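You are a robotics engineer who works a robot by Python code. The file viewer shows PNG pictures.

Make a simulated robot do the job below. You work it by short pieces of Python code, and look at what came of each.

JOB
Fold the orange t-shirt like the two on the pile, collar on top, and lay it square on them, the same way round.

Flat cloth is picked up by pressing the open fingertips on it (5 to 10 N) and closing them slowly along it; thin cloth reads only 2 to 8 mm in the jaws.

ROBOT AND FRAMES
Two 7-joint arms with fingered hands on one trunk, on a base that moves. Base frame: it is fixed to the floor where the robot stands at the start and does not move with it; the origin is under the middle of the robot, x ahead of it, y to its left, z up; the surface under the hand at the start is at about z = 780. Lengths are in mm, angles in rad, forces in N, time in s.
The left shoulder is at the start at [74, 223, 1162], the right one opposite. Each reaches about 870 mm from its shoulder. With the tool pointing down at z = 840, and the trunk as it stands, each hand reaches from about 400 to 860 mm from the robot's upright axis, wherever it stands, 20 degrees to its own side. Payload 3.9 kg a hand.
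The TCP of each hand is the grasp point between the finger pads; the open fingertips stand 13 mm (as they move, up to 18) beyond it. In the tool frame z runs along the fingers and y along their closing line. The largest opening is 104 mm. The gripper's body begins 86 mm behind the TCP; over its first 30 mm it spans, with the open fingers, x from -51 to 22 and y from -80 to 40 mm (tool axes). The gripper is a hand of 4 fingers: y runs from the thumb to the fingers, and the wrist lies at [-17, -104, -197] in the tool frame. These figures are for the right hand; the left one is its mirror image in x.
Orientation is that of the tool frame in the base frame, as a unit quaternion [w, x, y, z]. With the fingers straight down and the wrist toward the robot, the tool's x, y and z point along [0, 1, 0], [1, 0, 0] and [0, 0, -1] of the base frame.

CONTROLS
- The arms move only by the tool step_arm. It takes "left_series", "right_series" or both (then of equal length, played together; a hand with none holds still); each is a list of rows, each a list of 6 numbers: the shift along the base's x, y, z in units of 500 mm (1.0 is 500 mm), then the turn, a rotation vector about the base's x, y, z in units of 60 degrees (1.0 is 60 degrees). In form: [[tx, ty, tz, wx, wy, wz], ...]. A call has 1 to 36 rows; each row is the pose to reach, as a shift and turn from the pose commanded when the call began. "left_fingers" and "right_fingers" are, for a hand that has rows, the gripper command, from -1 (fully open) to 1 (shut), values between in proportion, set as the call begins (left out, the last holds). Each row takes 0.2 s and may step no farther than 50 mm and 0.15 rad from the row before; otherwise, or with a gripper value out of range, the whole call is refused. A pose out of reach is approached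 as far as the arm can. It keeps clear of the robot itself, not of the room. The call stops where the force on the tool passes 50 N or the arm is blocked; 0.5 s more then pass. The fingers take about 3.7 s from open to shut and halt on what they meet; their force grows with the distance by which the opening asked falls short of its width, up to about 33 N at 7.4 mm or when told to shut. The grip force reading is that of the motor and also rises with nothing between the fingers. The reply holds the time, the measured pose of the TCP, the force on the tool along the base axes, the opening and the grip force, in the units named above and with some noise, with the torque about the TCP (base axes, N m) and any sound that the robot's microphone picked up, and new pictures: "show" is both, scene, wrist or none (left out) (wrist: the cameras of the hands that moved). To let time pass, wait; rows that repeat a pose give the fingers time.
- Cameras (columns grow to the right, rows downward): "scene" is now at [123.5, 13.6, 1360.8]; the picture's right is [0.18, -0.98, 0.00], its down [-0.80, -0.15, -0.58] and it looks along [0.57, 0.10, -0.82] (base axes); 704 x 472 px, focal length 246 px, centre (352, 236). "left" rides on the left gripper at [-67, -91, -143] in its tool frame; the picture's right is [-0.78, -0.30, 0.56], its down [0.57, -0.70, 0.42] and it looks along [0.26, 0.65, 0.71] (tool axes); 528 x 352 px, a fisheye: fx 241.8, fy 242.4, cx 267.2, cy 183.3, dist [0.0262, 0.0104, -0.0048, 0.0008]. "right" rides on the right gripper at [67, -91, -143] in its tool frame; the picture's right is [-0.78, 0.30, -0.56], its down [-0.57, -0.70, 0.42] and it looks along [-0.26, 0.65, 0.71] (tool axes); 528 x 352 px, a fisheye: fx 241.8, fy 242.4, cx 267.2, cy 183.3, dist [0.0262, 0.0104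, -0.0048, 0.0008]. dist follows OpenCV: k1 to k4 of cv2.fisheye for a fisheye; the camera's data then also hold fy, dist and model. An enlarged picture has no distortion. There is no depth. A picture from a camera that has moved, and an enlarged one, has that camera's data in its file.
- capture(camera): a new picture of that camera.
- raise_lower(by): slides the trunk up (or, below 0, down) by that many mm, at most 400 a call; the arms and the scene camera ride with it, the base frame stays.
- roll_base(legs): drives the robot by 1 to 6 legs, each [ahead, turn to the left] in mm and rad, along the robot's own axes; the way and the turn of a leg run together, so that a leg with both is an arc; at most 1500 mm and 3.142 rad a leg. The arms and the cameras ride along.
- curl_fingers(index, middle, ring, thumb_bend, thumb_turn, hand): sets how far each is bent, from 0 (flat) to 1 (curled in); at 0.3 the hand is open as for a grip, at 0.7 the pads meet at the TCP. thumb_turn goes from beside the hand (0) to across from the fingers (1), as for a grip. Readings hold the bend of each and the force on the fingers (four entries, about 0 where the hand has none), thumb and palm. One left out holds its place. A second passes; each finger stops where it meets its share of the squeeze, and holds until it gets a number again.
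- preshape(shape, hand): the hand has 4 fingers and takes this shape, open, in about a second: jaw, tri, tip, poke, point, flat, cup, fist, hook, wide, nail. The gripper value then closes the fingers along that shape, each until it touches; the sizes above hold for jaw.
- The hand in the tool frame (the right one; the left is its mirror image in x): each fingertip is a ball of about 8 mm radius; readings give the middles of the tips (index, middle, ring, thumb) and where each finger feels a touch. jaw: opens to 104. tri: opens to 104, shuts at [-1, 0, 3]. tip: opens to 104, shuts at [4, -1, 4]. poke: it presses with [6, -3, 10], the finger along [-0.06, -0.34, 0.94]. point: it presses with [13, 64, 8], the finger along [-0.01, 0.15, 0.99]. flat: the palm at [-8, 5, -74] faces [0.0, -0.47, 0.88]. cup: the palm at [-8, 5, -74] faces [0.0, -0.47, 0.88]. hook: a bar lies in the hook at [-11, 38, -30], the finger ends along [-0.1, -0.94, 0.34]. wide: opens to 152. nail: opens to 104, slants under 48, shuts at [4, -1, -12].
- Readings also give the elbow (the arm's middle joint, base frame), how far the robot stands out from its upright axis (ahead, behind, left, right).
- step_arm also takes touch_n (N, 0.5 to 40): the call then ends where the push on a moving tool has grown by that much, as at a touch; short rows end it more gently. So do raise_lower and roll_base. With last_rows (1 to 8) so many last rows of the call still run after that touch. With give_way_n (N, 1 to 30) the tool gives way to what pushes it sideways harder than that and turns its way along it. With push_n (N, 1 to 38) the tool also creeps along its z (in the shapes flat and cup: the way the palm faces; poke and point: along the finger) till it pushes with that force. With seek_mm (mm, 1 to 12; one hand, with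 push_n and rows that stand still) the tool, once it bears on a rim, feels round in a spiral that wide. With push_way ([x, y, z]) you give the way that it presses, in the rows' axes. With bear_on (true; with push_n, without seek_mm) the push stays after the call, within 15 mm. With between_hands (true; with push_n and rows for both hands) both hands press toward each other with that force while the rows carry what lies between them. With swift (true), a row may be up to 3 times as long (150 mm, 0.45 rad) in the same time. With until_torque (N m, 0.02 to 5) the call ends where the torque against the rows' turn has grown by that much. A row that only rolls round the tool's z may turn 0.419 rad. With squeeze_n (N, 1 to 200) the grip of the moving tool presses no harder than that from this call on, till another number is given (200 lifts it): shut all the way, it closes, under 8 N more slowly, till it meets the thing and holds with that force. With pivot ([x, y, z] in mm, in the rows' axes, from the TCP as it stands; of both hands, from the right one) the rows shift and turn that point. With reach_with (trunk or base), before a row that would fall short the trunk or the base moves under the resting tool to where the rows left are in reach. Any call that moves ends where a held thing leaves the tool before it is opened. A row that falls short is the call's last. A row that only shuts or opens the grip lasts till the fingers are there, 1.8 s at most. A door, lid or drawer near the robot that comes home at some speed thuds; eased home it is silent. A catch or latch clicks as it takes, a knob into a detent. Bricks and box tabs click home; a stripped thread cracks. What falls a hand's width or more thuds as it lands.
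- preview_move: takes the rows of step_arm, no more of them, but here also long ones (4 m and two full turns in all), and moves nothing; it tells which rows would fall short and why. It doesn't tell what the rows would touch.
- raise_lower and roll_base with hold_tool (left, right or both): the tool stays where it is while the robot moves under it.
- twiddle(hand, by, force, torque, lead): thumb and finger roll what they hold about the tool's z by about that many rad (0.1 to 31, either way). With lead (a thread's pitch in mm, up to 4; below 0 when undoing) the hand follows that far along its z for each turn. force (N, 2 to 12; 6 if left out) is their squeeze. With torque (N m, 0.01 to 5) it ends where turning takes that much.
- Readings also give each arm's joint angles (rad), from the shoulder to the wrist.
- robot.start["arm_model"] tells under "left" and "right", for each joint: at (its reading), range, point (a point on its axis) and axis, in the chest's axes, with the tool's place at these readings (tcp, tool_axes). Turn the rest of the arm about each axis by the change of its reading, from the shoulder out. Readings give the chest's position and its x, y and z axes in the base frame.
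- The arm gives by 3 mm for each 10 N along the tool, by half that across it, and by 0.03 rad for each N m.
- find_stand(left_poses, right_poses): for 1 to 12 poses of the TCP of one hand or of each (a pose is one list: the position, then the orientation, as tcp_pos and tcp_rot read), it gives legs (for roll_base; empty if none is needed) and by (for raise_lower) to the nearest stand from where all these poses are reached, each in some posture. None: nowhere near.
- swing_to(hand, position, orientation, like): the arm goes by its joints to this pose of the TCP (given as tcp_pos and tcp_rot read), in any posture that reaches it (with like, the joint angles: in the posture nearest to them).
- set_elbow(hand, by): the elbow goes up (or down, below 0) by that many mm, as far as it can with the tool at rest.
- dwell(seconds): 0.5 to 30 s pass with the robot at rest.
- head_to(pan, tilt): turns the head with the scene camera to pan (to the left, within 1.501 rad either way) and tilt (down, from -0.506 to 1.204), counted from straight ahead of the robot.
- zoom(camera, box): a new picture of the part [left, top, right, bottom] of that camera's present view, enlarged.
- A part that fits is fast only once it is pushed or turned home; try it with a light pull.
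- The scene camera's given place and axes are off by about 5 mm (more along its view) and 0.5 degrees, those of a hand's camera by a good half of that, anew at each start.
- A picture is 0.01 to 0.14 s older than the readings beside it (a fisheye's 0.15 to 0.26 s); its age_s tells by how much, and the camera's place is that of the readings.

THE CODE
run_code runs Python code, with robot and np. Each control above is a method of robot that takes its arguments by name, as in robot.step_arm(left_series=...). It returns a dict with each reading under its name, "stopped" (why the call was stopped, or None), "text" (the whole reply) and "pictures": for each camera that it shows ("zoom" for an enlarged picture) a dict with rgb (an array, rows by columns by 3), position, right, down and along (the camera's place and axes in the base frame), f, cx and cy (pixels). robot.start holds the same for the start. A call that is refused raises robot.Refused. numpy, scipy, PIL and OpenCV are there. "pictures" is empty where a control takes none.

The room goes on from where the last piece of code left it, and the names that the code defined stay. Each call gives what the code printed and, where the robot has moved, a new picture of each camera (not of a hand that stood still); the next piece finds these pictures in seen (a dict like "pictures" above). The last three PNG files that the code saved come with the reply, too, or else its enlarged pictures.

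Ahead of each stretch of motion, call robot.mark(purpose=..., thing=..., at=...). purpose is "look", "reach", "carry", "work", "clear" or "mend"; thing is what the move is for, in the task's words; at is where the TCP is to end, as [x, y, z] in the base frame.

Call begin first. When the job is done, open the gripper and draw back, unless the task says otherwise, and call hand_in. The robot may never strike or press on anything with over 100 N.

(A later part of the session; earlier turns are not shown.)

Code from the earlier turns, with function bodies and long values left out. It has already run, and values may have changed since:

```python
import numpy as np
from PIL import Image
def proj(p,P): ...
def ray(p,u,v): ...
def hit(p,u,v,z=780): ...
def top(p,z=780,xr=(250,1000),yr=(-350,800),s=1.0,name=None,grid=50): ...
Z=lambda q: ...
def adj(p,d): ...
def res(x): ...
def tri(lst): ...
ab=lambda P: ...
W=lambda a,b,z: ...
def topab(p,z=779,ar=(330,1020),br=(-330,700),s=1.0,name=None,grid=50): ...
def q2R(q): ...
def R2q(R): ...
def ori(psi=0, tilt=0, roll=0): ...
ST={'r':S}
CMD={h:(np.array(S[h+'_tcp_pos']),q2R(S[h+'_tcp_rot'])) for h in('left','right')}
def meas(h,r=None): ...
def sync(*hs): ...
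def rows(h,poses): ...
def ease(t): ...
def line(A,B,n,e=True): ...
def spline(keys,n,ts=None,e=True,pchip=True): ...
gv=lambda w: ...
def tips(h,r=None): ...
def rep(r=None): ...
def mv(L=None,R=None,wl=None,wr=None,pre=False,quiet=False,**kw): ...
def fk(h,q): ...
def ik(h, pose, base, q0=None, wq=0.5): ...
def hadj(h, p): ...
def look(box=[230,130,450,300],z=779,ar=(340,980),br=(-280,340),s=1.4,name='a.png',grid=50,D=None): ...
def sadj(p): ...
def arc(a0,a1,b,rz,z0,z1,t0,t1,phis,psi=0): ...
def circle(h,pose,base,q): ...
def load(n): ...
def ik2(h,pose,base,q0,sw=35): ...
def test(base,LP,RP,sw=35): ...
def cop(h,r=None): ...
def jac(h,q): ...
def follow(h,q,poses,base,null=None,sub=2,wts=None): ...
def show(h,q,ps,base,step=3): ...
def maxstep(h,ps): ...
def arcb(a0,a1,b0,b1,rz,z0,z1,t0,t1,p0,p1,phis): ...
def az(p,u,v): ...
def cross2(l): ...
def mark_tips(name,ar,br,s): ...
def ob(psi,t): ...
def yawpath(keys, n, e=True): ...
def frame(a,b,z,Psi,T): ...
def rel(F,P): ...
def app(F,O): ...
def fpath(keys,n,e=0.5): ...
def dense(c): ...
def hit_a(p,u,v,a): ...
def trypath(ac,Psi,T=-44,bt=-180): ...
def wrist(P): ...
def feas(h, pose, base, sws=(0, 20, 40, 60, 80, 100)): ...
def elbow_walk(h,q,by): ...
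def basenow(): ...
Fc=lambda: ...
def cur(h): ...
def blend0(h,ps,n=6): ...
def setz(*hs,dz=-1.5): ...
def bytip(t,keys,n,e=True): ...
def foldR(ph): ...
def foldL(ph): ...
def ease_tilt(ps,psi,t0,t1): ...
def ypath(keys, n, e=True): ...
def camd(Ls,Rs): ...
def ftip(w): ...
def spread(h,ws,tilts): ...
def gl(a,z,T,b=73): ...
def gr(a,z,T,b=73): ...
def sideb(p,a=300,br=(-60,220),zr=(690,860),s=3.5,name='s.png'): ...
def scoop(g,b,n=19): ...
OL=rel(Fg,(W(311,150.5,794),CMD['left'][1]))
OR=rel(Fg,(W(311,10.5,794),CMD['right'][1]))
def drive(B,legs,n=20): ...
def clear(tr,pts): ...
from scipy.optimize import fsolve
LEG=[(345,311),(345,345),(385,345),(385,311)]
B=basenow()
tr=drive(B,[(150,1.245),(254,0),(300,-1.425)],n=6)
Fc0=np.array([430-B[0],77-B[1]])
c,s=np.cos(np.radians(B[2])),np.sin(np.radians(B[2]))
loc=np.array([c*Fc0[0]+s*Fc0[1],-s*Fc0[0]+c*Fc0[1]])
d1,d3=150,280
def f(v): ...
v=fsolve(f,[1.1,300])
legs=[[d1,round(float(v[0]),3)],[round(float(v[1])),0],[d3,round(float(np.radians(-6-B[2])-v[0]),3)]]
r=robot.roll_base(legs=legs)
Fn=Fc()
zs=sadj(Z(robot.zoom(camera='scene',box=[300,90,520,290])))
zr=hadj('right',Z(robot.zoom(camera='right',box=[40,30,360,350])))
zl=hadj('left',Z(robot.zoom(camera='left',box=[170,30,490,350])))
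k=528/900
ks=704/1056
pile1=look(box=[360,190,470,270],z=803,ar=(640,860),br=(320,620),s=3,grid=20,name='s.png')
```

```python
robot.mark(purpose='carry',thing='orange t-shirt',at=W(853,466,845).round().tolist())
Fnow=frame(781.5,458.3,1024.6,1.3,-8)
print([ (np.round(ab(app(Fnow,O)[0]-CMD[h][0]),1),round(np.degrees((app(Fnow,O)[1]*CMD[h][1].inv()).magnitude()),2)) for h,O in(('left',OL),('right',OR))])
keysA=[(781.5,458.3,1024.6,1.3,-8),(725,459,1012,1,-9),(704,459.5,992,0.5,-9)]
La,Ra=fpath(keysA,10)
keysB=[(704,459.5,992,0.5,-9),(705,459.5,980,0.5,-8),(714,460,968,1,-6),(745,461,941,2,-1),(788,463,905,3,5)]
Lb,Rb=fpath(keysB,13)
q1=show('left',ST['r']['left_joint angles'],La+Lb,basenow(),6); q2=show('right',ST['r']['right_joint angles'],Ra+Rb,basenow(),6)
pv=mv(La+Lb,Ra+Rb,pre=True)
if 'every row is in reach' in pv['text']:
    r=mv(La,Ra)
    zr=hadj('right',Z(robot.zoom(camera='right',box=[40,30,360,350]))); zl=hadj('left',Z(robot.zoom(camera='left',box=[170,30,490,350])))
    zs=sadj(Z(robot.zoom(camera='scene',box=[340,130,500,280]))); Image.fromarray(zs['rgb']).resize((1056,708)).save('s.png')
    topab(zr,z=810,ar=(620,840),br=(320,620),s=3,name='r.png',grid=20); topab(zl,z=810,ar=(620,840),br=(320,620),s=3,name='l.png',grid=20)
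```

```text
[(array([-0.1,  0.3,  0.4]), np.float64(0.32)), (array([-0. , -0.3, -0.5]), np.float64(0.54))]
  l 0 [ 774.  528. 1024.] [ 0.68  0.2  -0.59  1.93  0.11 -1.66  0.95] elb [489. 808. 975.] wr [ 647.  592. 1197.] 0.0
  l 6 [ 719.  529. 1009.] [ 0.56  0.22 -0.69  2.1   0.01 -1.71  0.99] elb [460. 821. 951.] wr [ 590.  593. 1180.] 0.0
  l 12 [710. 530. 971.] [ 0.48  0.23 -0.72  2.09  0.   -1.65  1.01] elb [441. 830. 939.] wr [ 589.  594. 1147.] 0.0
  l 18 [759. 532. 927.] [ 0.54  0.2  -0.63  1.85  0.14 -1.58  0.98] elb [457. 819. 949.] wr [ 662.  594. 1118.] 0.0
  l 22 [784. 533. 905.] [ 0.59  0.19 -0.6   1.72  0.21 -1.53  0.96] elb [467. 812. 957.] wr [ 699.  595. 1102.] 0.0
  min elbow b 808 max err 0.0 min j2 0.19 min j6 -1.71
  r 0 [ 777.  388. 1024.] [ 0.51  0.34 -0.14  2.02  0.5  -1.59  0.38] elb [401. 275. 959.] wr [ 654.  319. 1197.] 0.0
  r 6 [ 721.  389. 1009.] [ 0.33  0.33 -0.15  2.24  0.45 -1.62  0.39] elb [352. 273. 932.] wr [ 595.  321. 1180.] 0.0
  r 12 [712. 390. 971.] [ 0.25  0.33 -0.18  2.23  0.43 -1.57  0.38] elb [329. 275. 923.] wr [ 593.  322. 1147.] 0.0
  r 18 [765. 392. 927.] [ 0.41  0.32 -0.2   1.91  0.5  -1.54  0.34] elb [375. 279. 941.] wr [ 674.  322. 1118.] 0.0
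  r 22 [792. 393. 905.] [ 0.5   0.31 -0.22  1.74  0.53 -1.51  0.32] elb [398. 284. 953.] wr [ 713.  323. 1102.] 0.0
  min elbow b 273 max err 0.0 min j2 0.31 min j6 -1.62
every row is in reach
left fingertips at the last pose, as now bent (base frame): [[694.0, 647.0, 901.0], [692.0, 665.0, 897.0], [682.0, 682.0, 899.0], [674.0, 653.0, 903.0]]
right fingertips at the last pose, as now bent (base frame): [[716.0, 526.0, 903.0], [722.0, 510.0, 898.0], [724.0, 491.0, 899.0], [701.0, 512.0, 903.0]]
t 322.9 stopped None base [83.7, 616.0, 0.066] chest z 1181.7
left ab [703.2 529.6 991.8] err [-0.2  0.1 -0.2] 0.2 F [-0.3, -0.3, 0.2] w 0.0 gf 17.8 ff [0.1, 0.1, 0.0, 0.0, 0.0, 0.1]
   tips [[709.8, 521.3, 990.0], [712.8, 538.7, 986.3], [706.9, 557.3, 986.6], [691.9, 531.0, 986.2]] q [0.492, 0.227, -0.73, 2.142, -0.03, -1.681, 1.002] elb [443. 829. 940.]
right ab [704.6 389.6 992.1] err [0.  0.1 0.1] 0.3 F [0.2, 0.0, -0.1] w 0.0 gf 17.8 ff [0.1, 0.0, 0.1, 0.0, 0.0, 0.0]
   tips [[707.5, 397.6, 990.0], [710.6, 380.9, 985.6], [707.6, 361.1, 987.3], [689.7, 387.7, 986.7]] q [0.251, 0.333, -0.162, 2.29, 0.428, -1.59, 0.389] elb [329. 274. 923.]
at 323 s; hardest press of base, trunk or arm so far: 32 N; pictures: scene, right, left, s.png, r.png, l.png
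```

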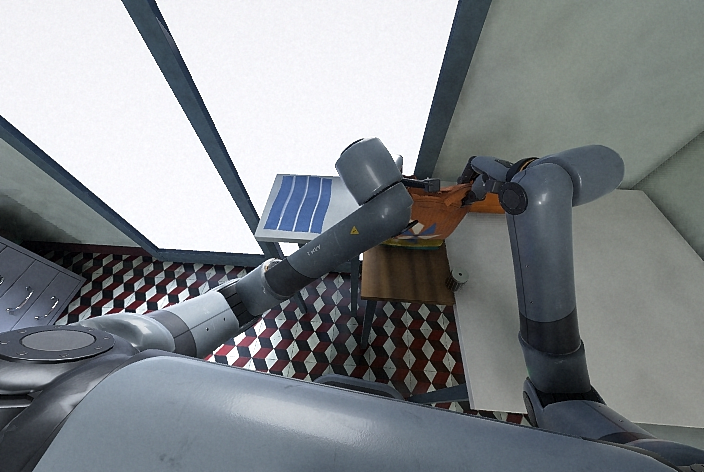

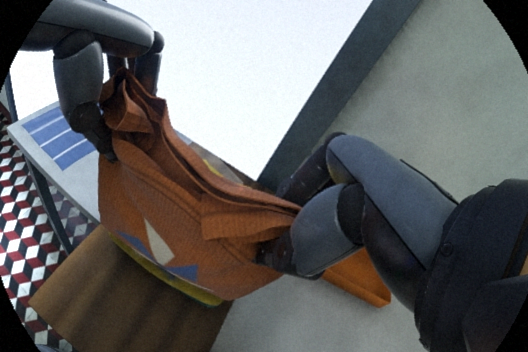

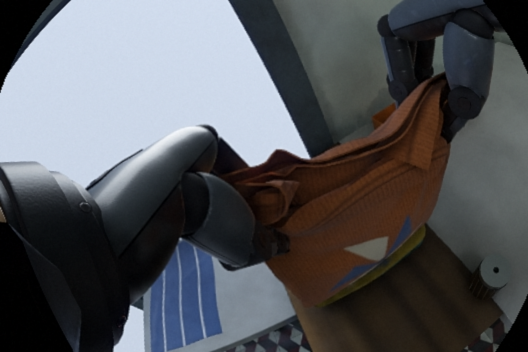

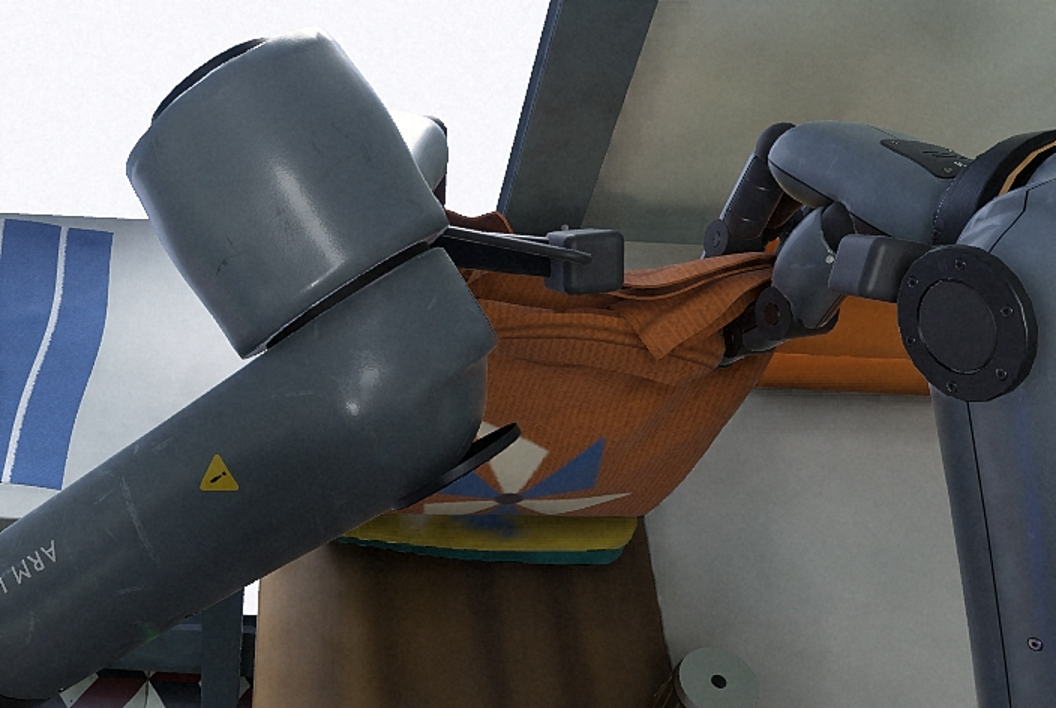

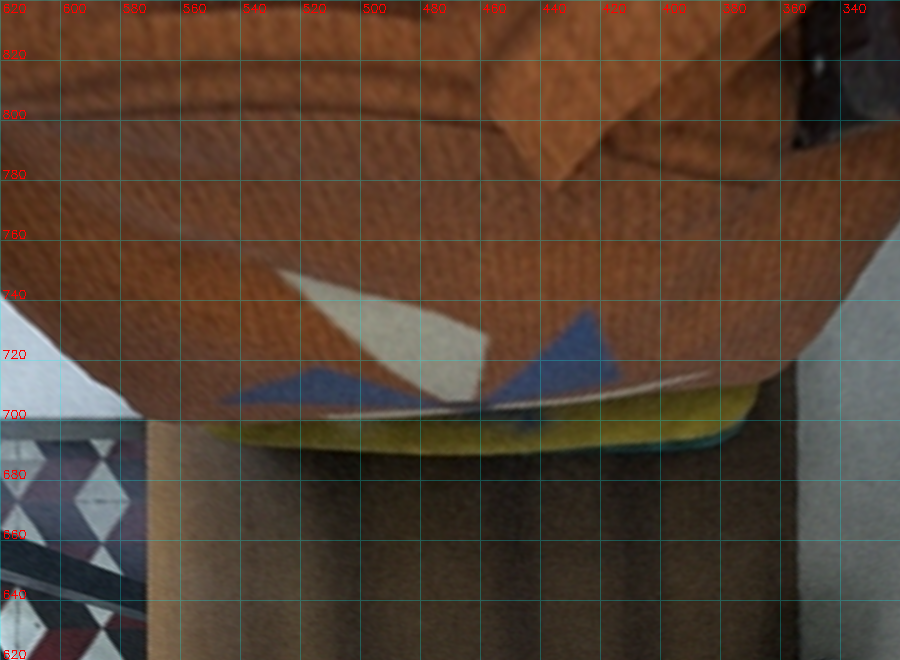

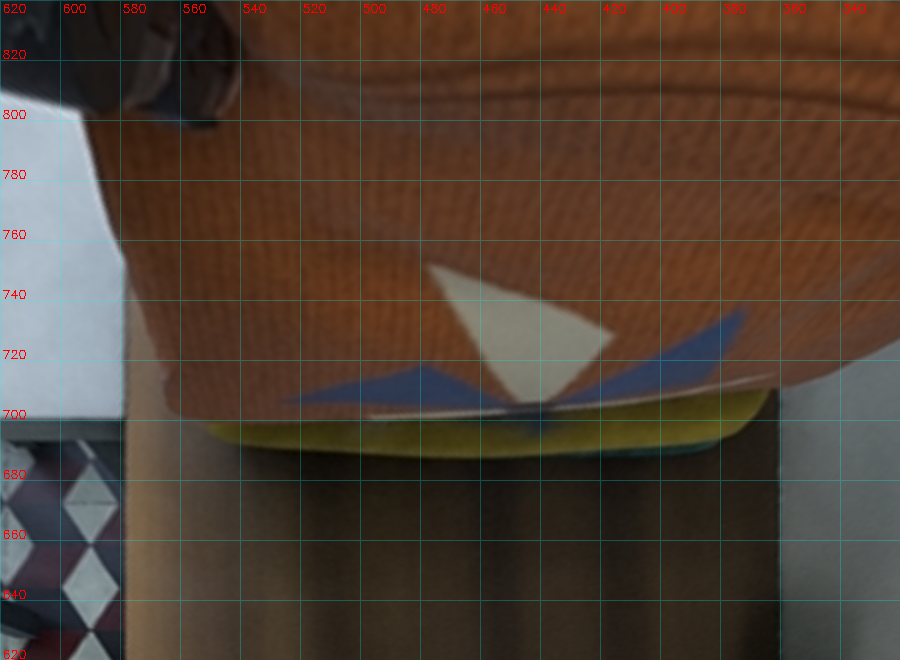

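```python
r=mv(Lb,Rb)
zr=hadj('right',Z(robot.zoom(camera='right',box=[20,60,310,350]))); zl=hadj('left',Z(robot.zoom(camera='left',box=[220,60,510,350])))
zs=sadj(Z(robot.zoom(camera='scene',box=[350,160,480,280]))); Image.fromarray(zs['rgb']).resize((1056,708)).save('s.png')
topab(zr,z=815,ar=(620,840),br=(320,620),s=3,name='r.png',grid=20); topab(zl,z=815,ar=(620,840),br=(320,620),s=3,name='l.png',grid=20)
print(ab(zr['position']),ab(zl['position']))
```

```text
t 326.3 stopped None base [83.7, 616.0, 0.066] chest z 1182.2
left ab [784.2 533.  905.2] err [-0.2  0.1  0.2] 0.3 F [-0.6, -0.2, 0.5] w 0.0 gf 18.1 ff [0.0, 0.0, 0.0, 0.0, 0.0, 0.0]
   tips [[790.5, 525.0, 901.8], [791.7, 542.5, 897.5], [785.2, 560.7, 899.3], [771.8, 533.8, 902.4]] q [0.597, 0.215, -0.621, 1.723, 0.225, -1.522, 0.988] elb [471. 819. 960.]
right ab [791.4 393.4 905.1] err [-0.2  0.3  0.1] 0.4 F [0.1, -0.2, 0.0] w 0.0 gf 18.2 ff [0.0, 0.0, 0.0, 0.1, 0.0, 0.0]
   tips [[793.4, 401.5, 902.3], [795.9, 384.8, 897.3], [794.1, 365.0, 899.7], [775.1, 390.6, 901.5]] q [0.494, 0.316, -0.22, 1.737, 0.529, -1.511, 0.325] elb [397. 284. 954.]
[ 711.18744726  417.7523294  1068.31018215] [ 703.70275629  500.87963049 1064.88615171]
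at 327 s; hardest press of base, trunk or arm so far: 32 N; pictures: scene, right, left, s.png, r.png, l.png
```

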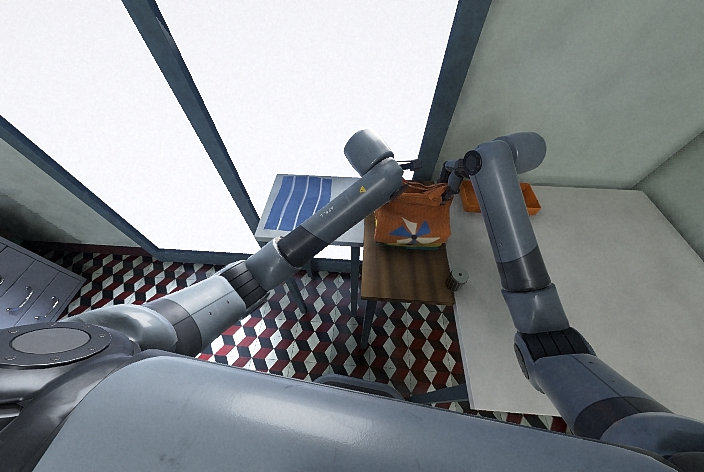

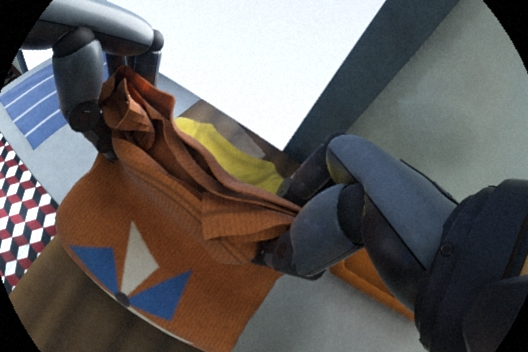

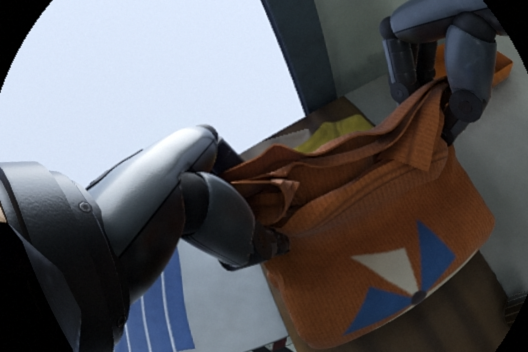

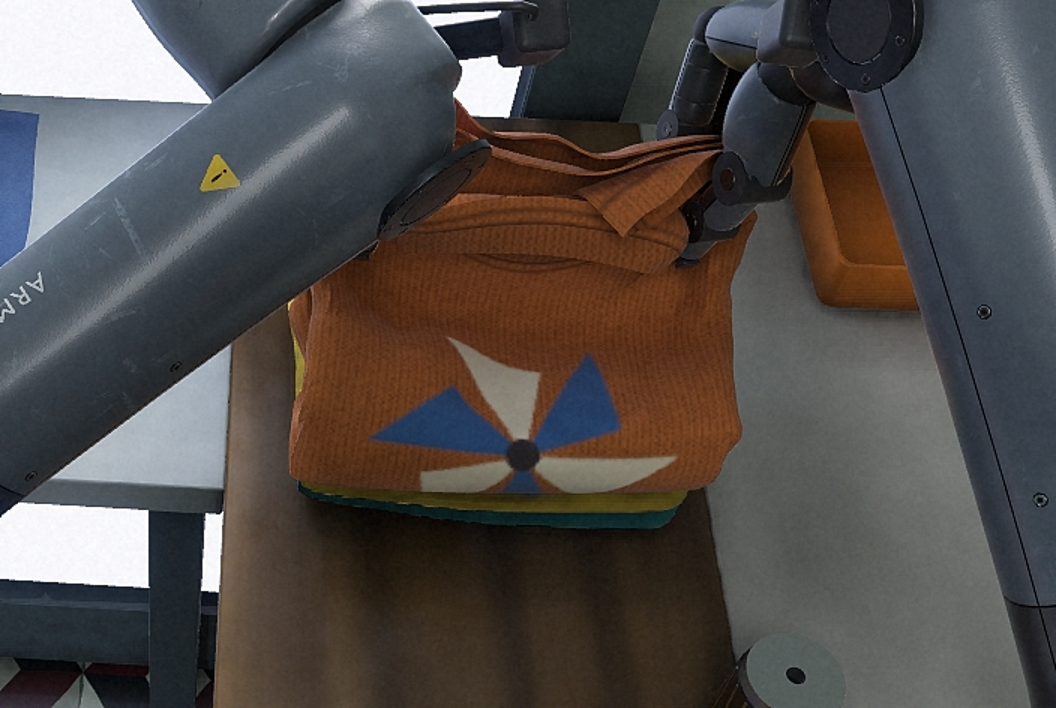

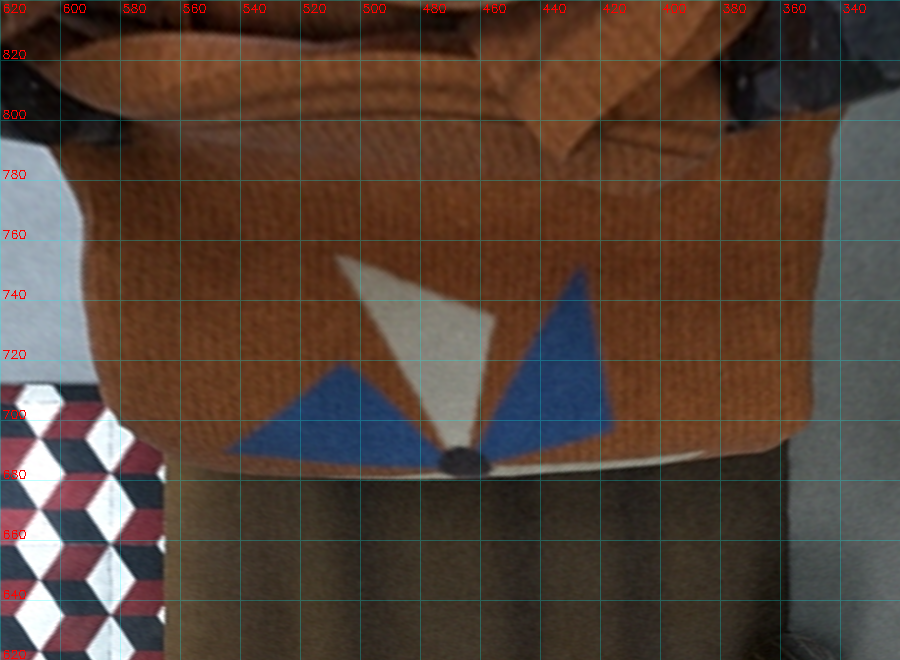

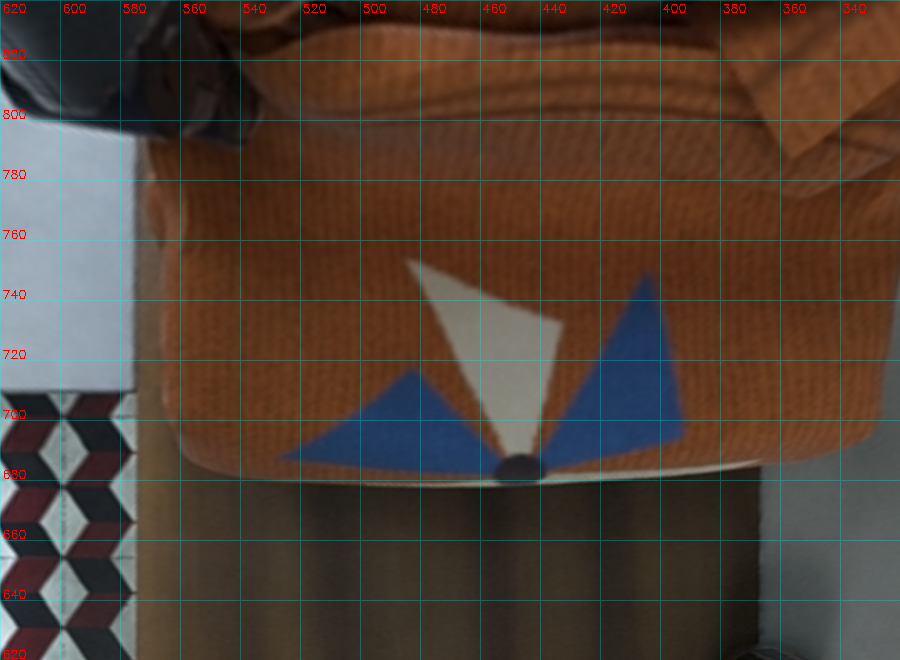

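```python
keysC=[(788,463,905,3,5),(828,466,872,3.5,11),(853,468,850,3.7,15)]
Lc,Rc=fpath(keysC,9)
q1=show('left',ST['r']['left_joint angles'],Lc,basenow(),8); q2=show('right',ST['r']['right_joint angles'],Rc,basenow(),8)
r=mv(Lc,Rc)
zr=hadj('right',Z(robot.zoom(camera='right',box=[20,60,310,350]))); zl=hadj('left',Z(robot.zoom(camera='left',box=[220,60,510,350])))
zs=sadj(Z(robot.zoom(camera='scene',box=[350,150,480,270]))); Image.fromarray(zs['rgb']).resize((1056,708)).save('s.png')
Image.fromarray(zr['rgb']).resize((900,900)).save('r.png'); Image.fromarray(zl['rgb']).resize((900,900)).save('l.png')
print(ab(zr['position']),ab(zl['position']))
```

```text
l 0 [789. 533. 901.] [ 0.61  0.21 -0.61  1.69  0.24 -1.51  0.98] elb [473. 816. 962.] wr [ 706.  595. 1099.] 0.0
  l 8 [848. 538. 850.] [ 0.79  0.16 -0.55  1.25  0.43 -1.38  0.88] elb [509. 789. 997.] wr [ 797.  601. 1058.] 0.0
  l 8 [848. 538. 850.] [ 0.79  0.16 -0.55  1.25  0.43 -1.38  0.88] elb [509. 789. 997.] wr [ 797.  601. 1058.] 0.0
  min elbow b 789 max err 0.0 min j2 0.16 min j6 -1.51
  r 0 [797. 393. 901.] [ 0.51  0.32 -0.22  1.7   0.54 -1.51  0.31] elb [403. 284. 957.] wr [ 721.  323. 1099.] 0.0
  r 8 [858. 398. 850.] [ 0.79  0.27 -0.28  1.14  0.62 -1.4   0.23] elb [ 468.  310. 1009.] wr [ 815.  329. 1058.] 0.0
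  r 8 [858. 398. 850.] [ 0.79  0.27 -0.28  1.14  0.62 -1.4   0.23] elb [ 468.  310. 1009.] wr [ 815.  329. 1058.] 0.0
  min elbow b 284 max err 0.0 min j2 0.27 min j6 -1.51
t 329.9 stopped None base [83.7, 616.0, 0.066] chest z 1181.1
left ab [848.5 537.1 850.5] err [ 0.  -0.8  0.5] 0.3 F [-1.5, -0.4, 2.2] w 0.0 gf 17.9 ff [0.0, 0.1, 0.1, 0.0, 0.1, 0.0]
   tips [[854.3, 529.1, 846.2], [854.4, 546.5, 841.5], [848.1, 564.8, 844.1], [836.2, 537.8, 850.3]] q [0.805, 0.199, -0.597, 1.262, 0.482, -1.372, 0.913] elb [ 514.  796. 1001.]
right ab [857.1 398.1 850.9] err [-0.4 -0.1  0.9] 0.3 F [-0.4, 0.1, 0.4] w 0.0 gf 18.0 ff [0.0, 0.0, 0.0, 0.0, 0.0, 0.1]
   tips [[858.4, 406.1, 847.8], [860.4, 389.5, 842.6], [859.5, 369.7, 845.4], [840.4, 394.9, 850.1]] q [0.791, 0.269, -0.278, 1.152, 0.623, -1.407, 0.229] elb [ 467.  310. 1007.]
[ 804.98411218  423.44107375 1025.44420019] [ 798.0857548   506.80608141 1023.2152683 ]
at 330 s; hardest press of base, trunk or arm so far: 32 N; pictures: scene, right, left, s.png, r.png, l.png
```

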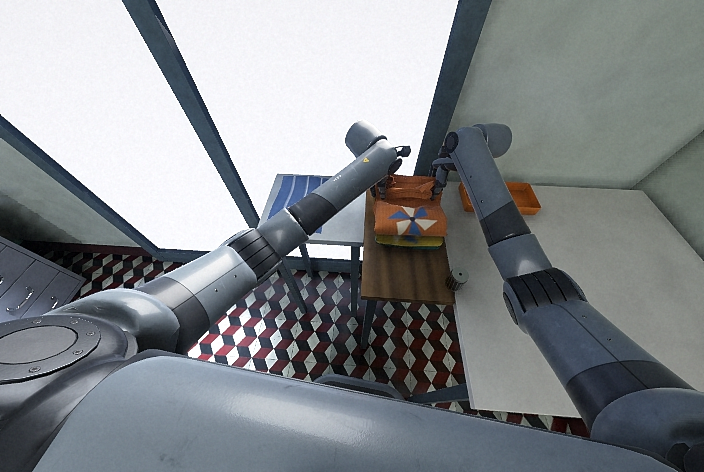

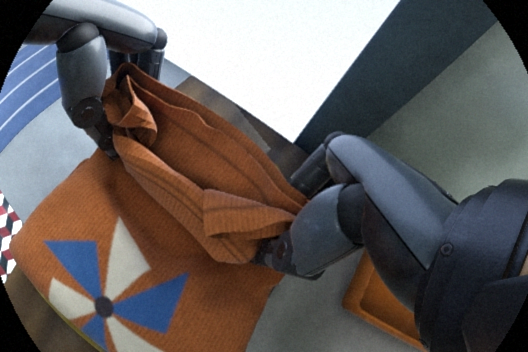

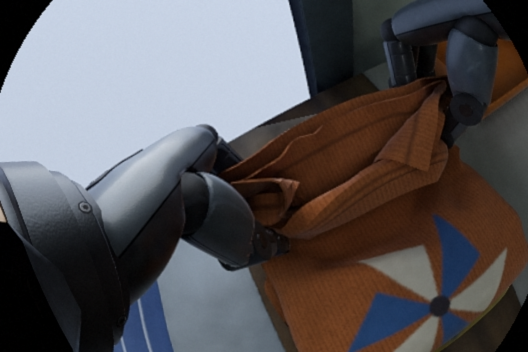

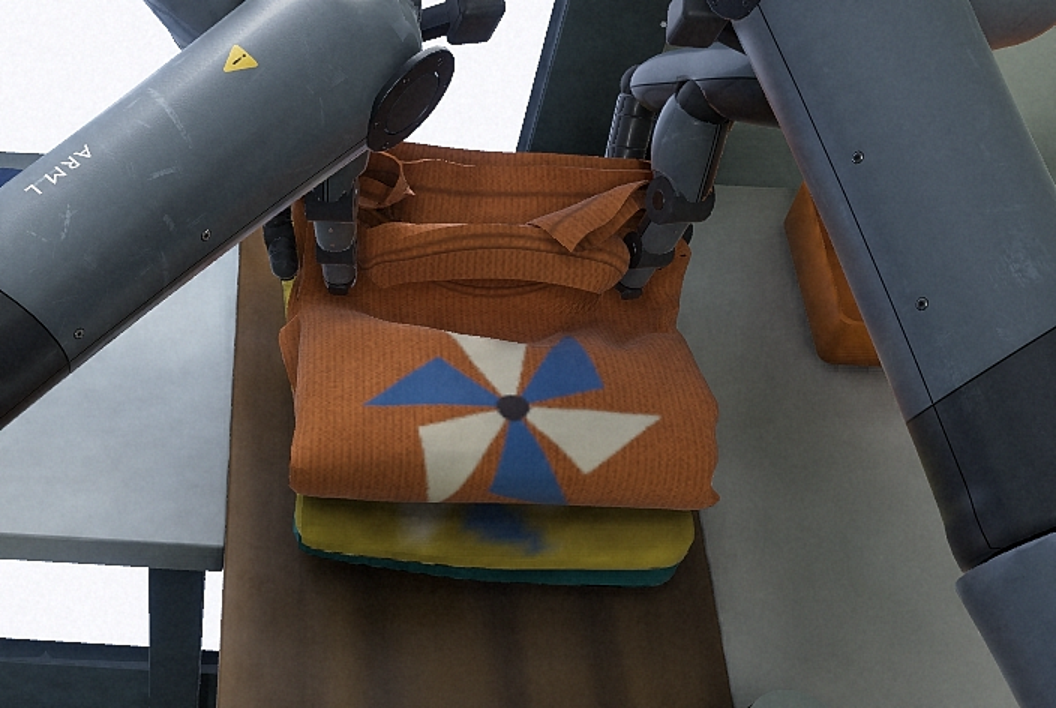

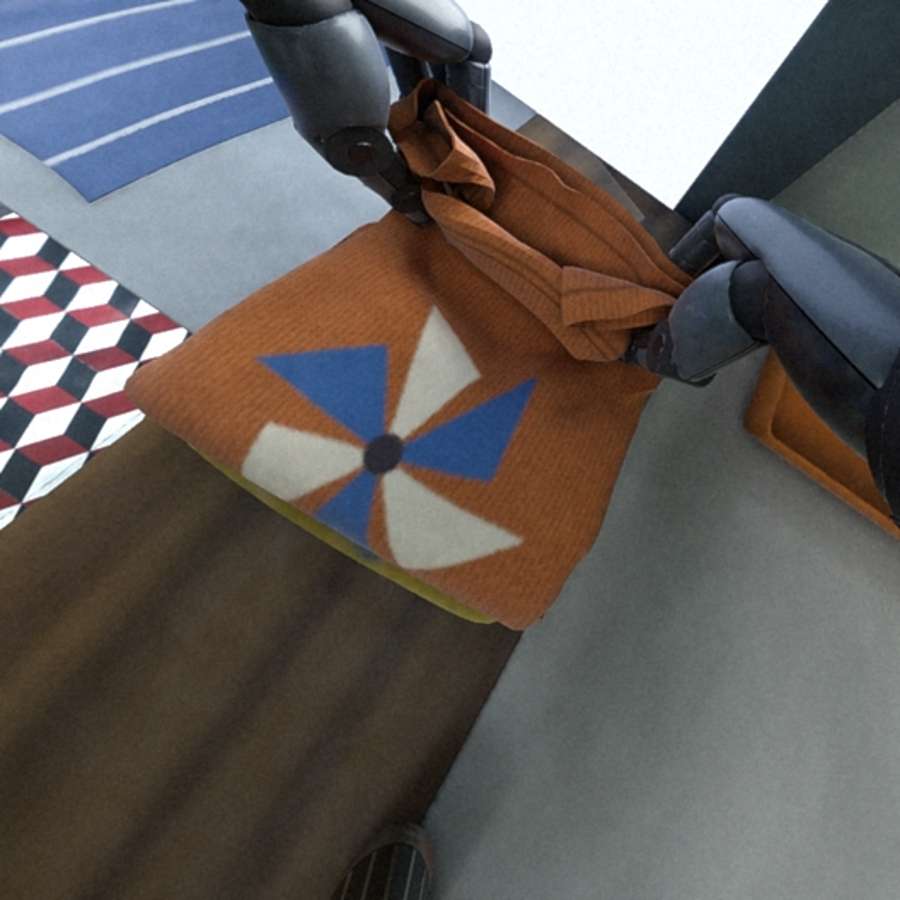

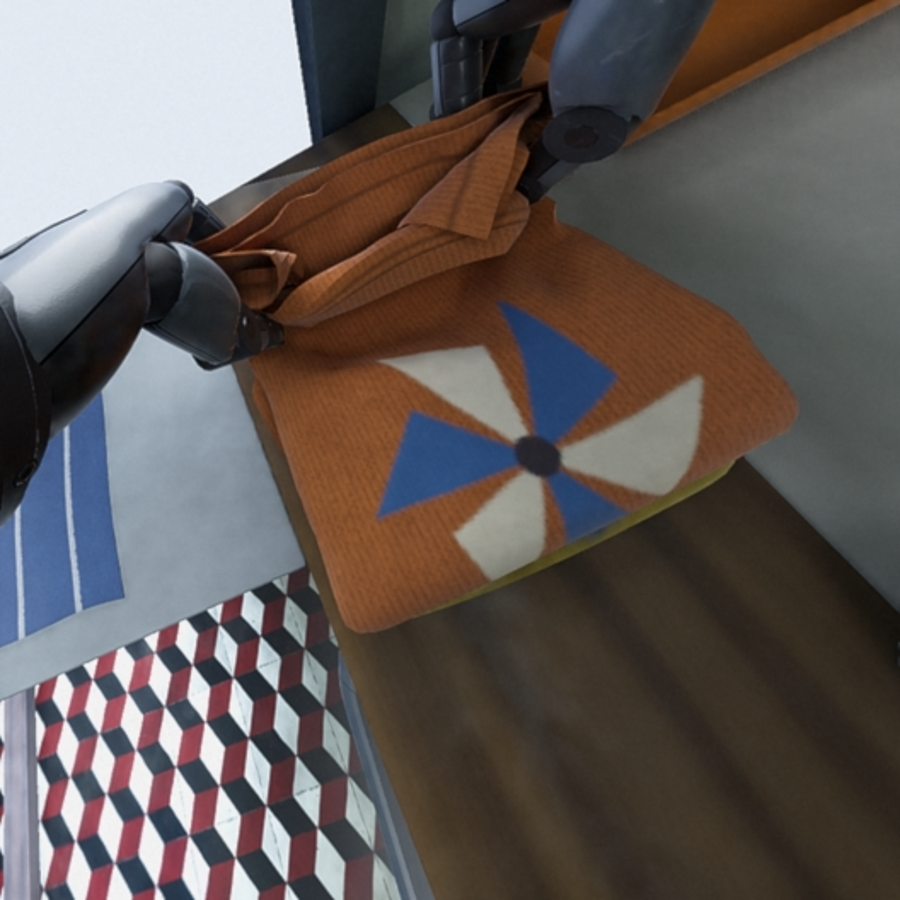

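```python
k=528/900; ks=704/1056
for n,pr_,pl_,ps in [('star',(382,452),(538,456),(513,407)),('crest L',(128,385),(362,630),(297,492)),('crest R',(520,630),(797,410),(718,503)),('blue L tip',(257,357),(378,517),(365,405)),('white R tip',(523,541),(702,377),(660,416)),('flapR',(566,325),(487,238),(572,250)),('white low',(285,500),(495,580),(432,502))]:
    P,e=tri([(zr,pr_[0]*k,pr_[1]*k),(zl,pl_[0]*k,pl_[1]*k),(zs,ps[0]*ks,ps[1]*ks)]); print(n,np.round(ab(P),1),e)
topab(zs,z=803,ar=(640,980),br=(320,620),s=3,name='s.png',grid=20)
topab(zr,z=835,ar=(640,960),br=(320,620),s=3,name='r.png',grid=20); topab(zl,z=835,ar=(640,960),br=(320,620),s=3,name='l.png',grid=20)
```

```text
star [743.8 459.6 859.7] [3.5, 3.4, 1.1]
crest L [707.4 558.5 836.8] [7.1, 4.3, 3.3]
crest R [714.4 364.  836. ] [4.6, 4.8, 2.0]
blue L tip [744.6 527.  853.9] [3.2, 3.0, 0.8]
white R tip [744.9 391.4 857.3] [3.3, 3.4, 1.1]
flapR [822.5 430.1 884.8] [3.6, 3.5, 1.9]
white low [704.2 491.6 830.9] [6.3, 4.7, 3.6]
at 330 s; hardest press of base, trunk or arm so far: 32 N; pictures: s.png, r.png, l.png
```

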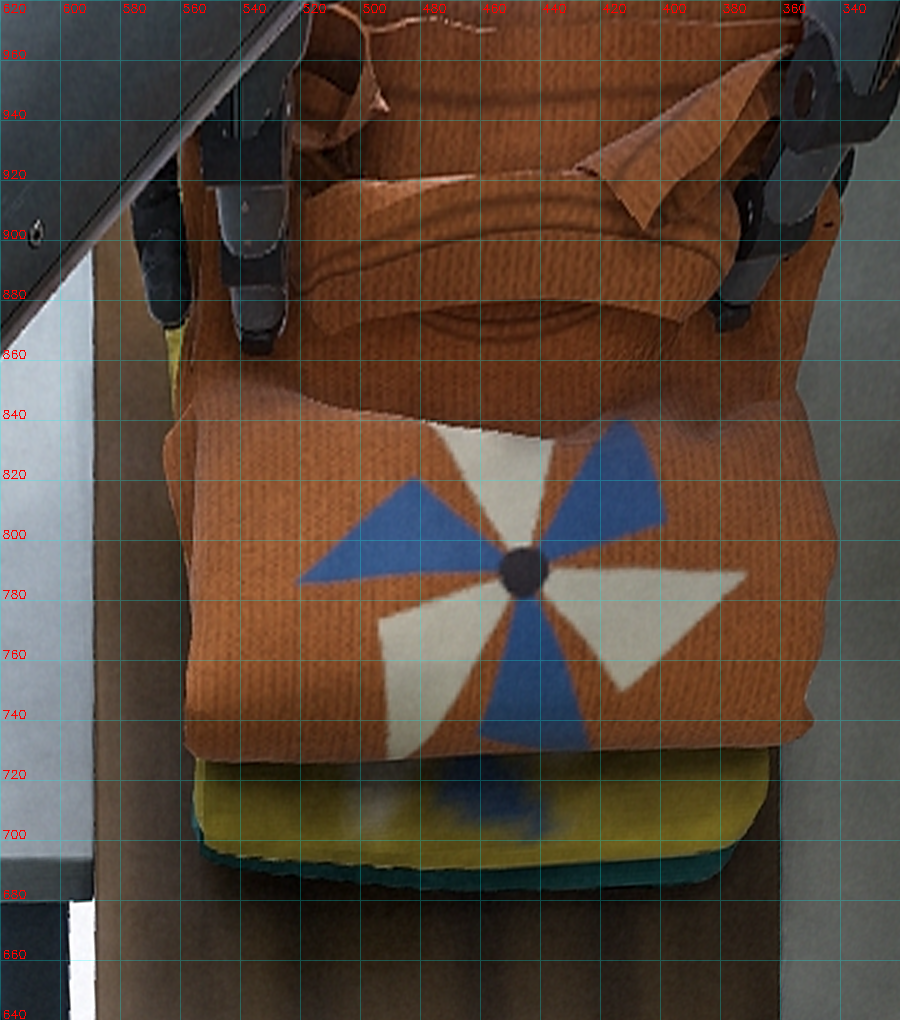

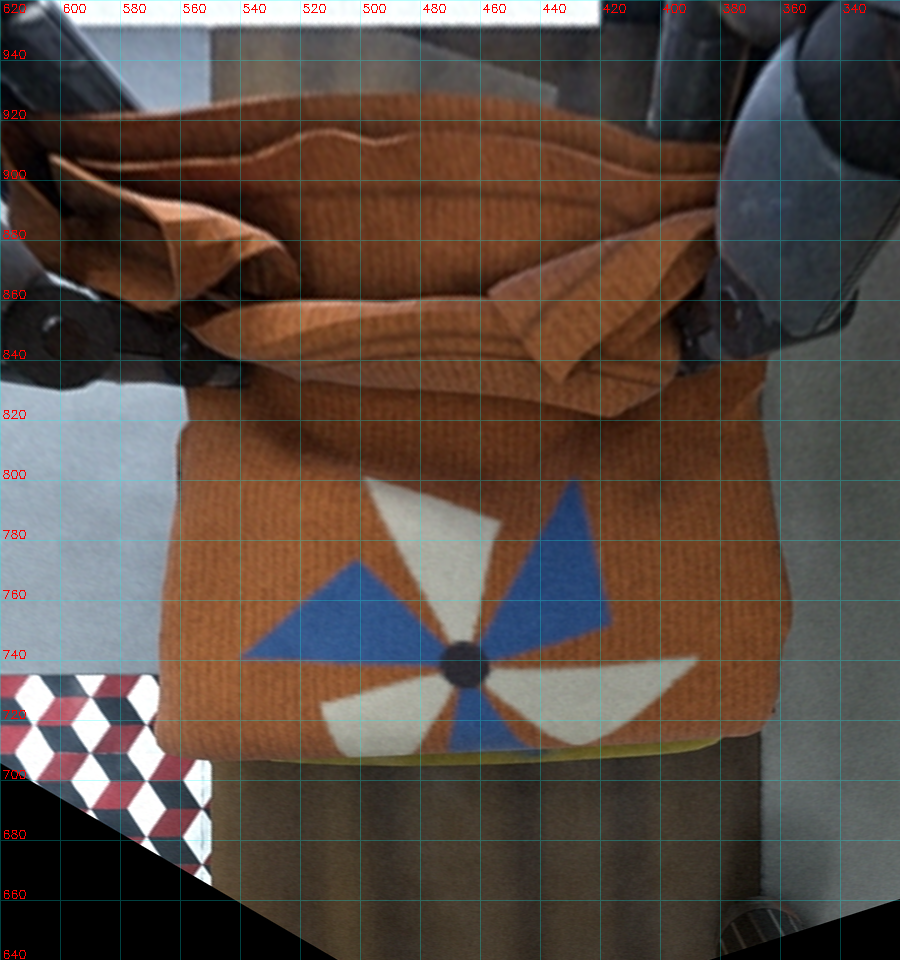

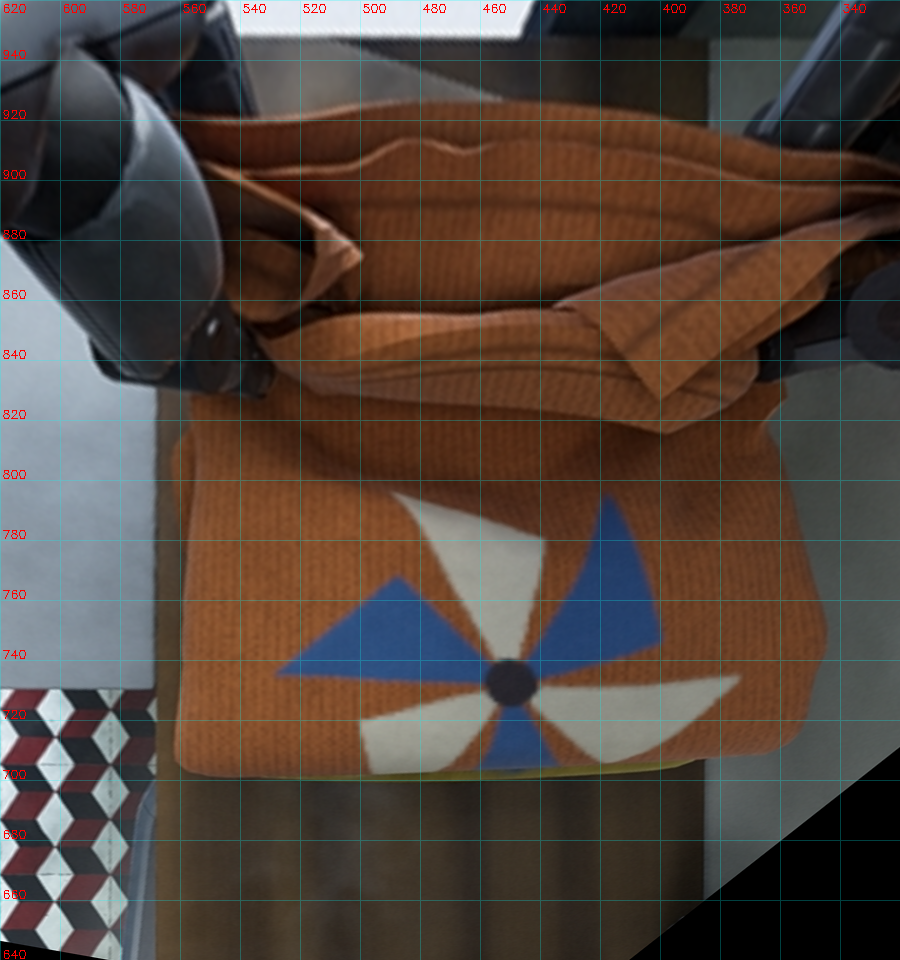

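```python
robot.mark(purpose='mend',thing='orange t-shirt',at=W(841,468,854).round().tolist())
keysD=[(853,468,850,3.7,15),(826,466,876,3.5,10),(786,463,909,3,4),(742,461.5,946,2,-2),(708,460.5,979,0.5,-7),(692,460.5,995,0,-9)]
Ld,Rd=fpath(keysD,15)
r=mv(Ld,Rd)
zr=hadj('right',Z(robot.zoom(camera='right',box=[40,30,360,350]))); zl=hadj('left',Z(robot.zoom(camera='left',box=[170,30,490,350])))
zs=sadj(Z(robot.zoom(camera='scene',box=[340,130,500,280]))); Image.fromarray(zs['rgb']).resize((1056,708)).save('s.png')
topab(zr,z=810,ar=(620,840),br=(320,620),s=3,name='r.png',grid=20); topab(zl,z=810,ar=(620,840),br=(320,620),s=3,name='l.png',grid=20)
```

```text
t 333.5 stopped None base [83.7, 616.0, 0.066] chest z 1181.9
left ab [692.3 530.2 994.9] err [ 0.3 -0.3 -0.1] 0.2 F [-0.4, -0.1, 0.6] w 0.0 gf 18.5 ff [0.0, 0.1, 0.0, 0.0, 0.0, 0.0]
   tips [[698.8, 521.9, 993.0], [701.8, 539.3, 989.3], [696.1, 557.9, 989.7], [680.7, 531.7, 989.8]] q [0.534, 0.314, -0.777, 2.192, 0.038, -1.702, 1.089] elb [456. 848. 952.]
right ab [692.  390.3 995.4] err [-0.  -0.2  0.4] 0.3 F [0.1, 0.0, -0.2] w 0.0 gf 18.1 ff [0.0, 0.1, 0.0, 0.1, 0.1, 0.0]
   tips [[694.9, 398.3, 993.3], [697.8, 381.5, 988.8], [694.7, 361.8, 990.4], [676.8, 388.2, 988.0]] q [0.225, 0.339, -0.166, 2.337, 0.422, -1.609, 0.412] elb [321. 272. 921.]
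at 334 s; hardest press of base, trunk or arm so far: 32 N; pictures: scene, right, left, s.png, r.png, l.png
```

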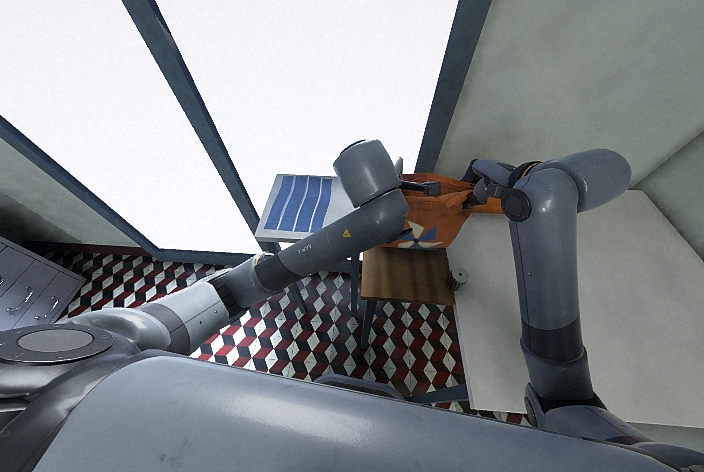

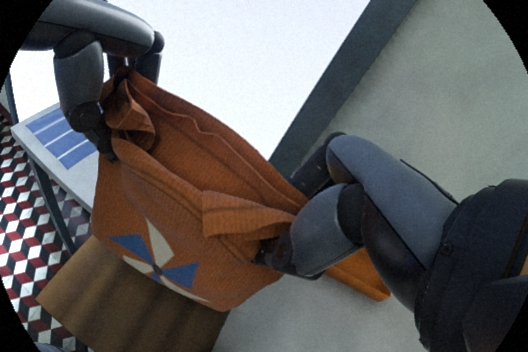

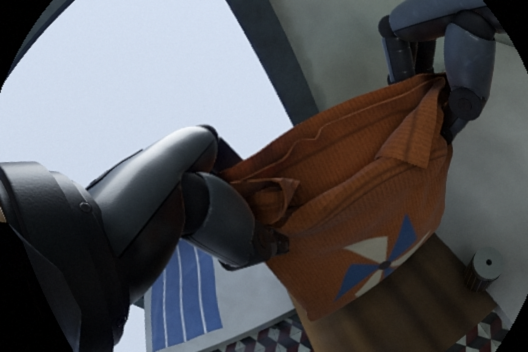

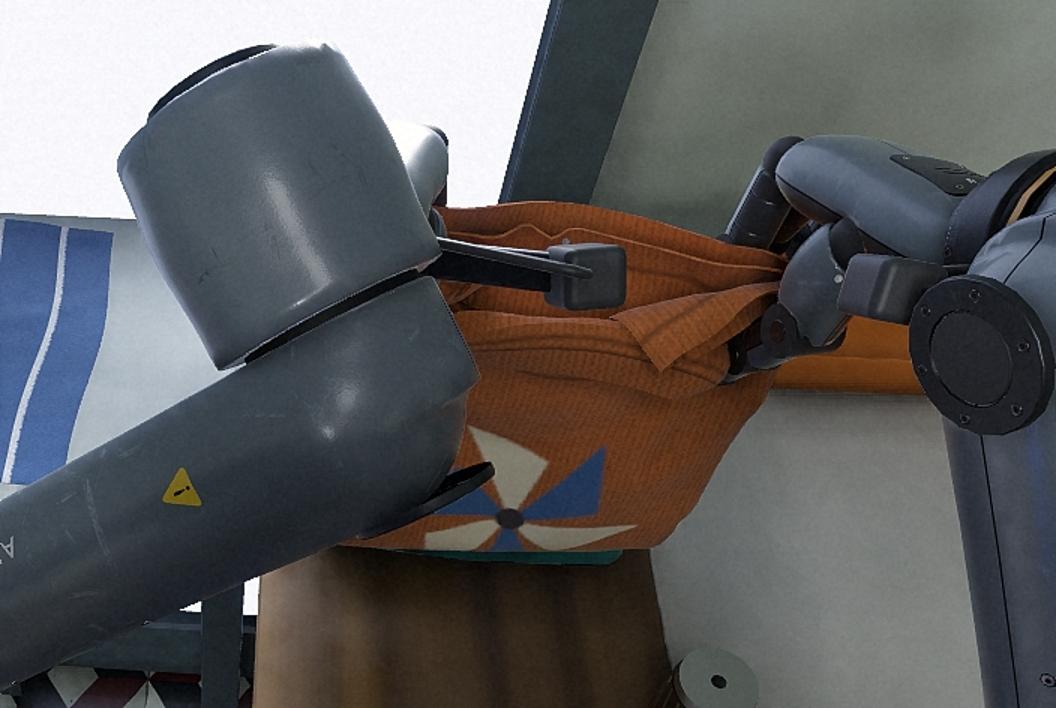

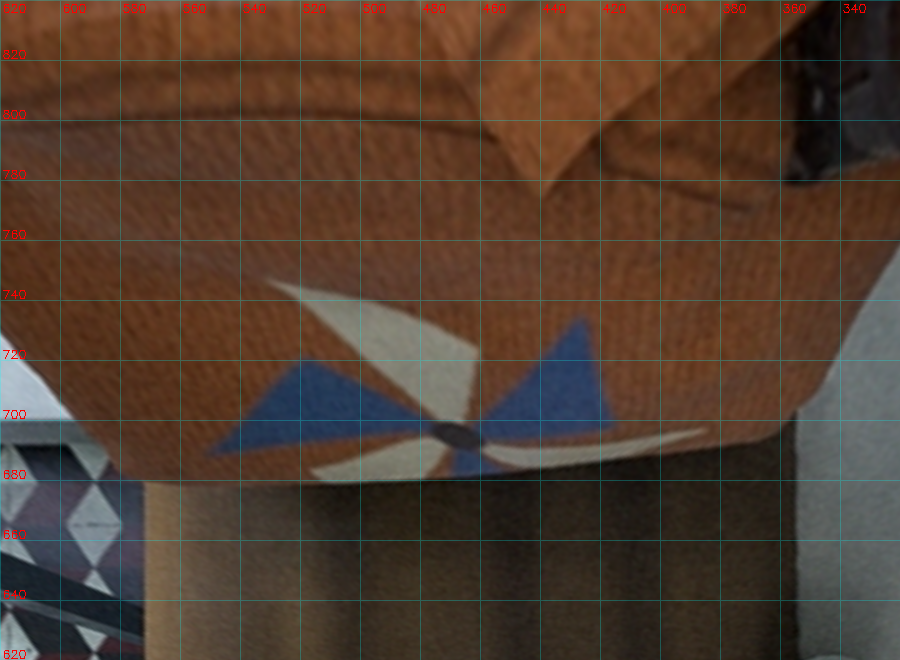

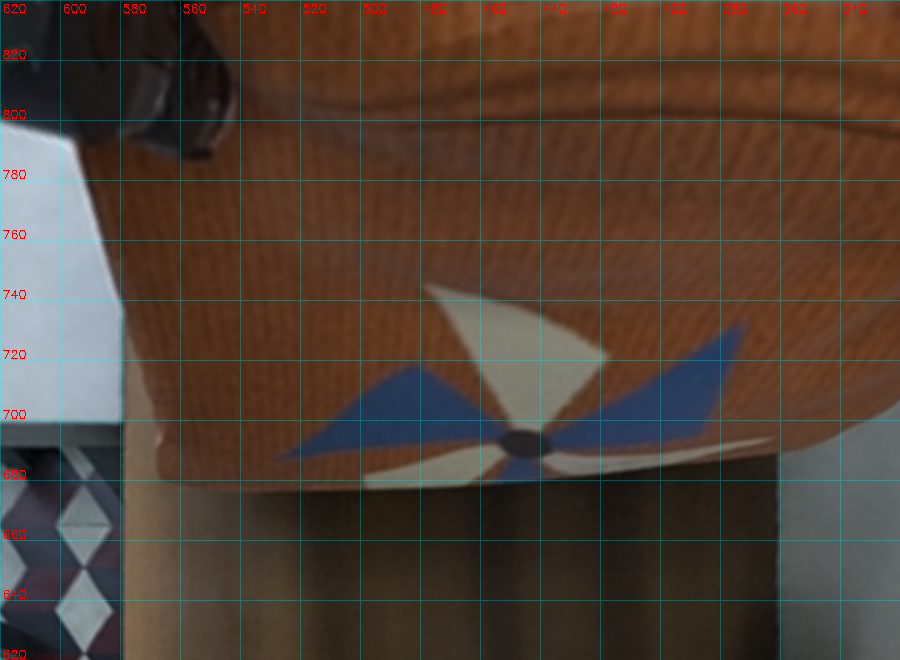

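```python
zr=hadj('right',Z(robot.zoom(camera='right',box=[40,30,360,350]))); zl=hadj('left',Z(robot.zoom(camera='left',box=[170,30,490,350])))
zs=sadj(Z(robot.zoom(camera='scene',box=[340,130,500,280]))); Image.fromarray(zs['rgb']).resize((1056,708)).save('s.png')
topab(zr,z=810,ar=(620,840),br=(320,620),s=3,name='r.png',grid=20); topab(zl,z=810,ar=(620,840),br=(320,620),s=3,name='l.png',grid=20)
```

```text
at 336 s; hardest press of base, trunk or arm so far: 32 N; pictures: s.png, r.png, l.png
```

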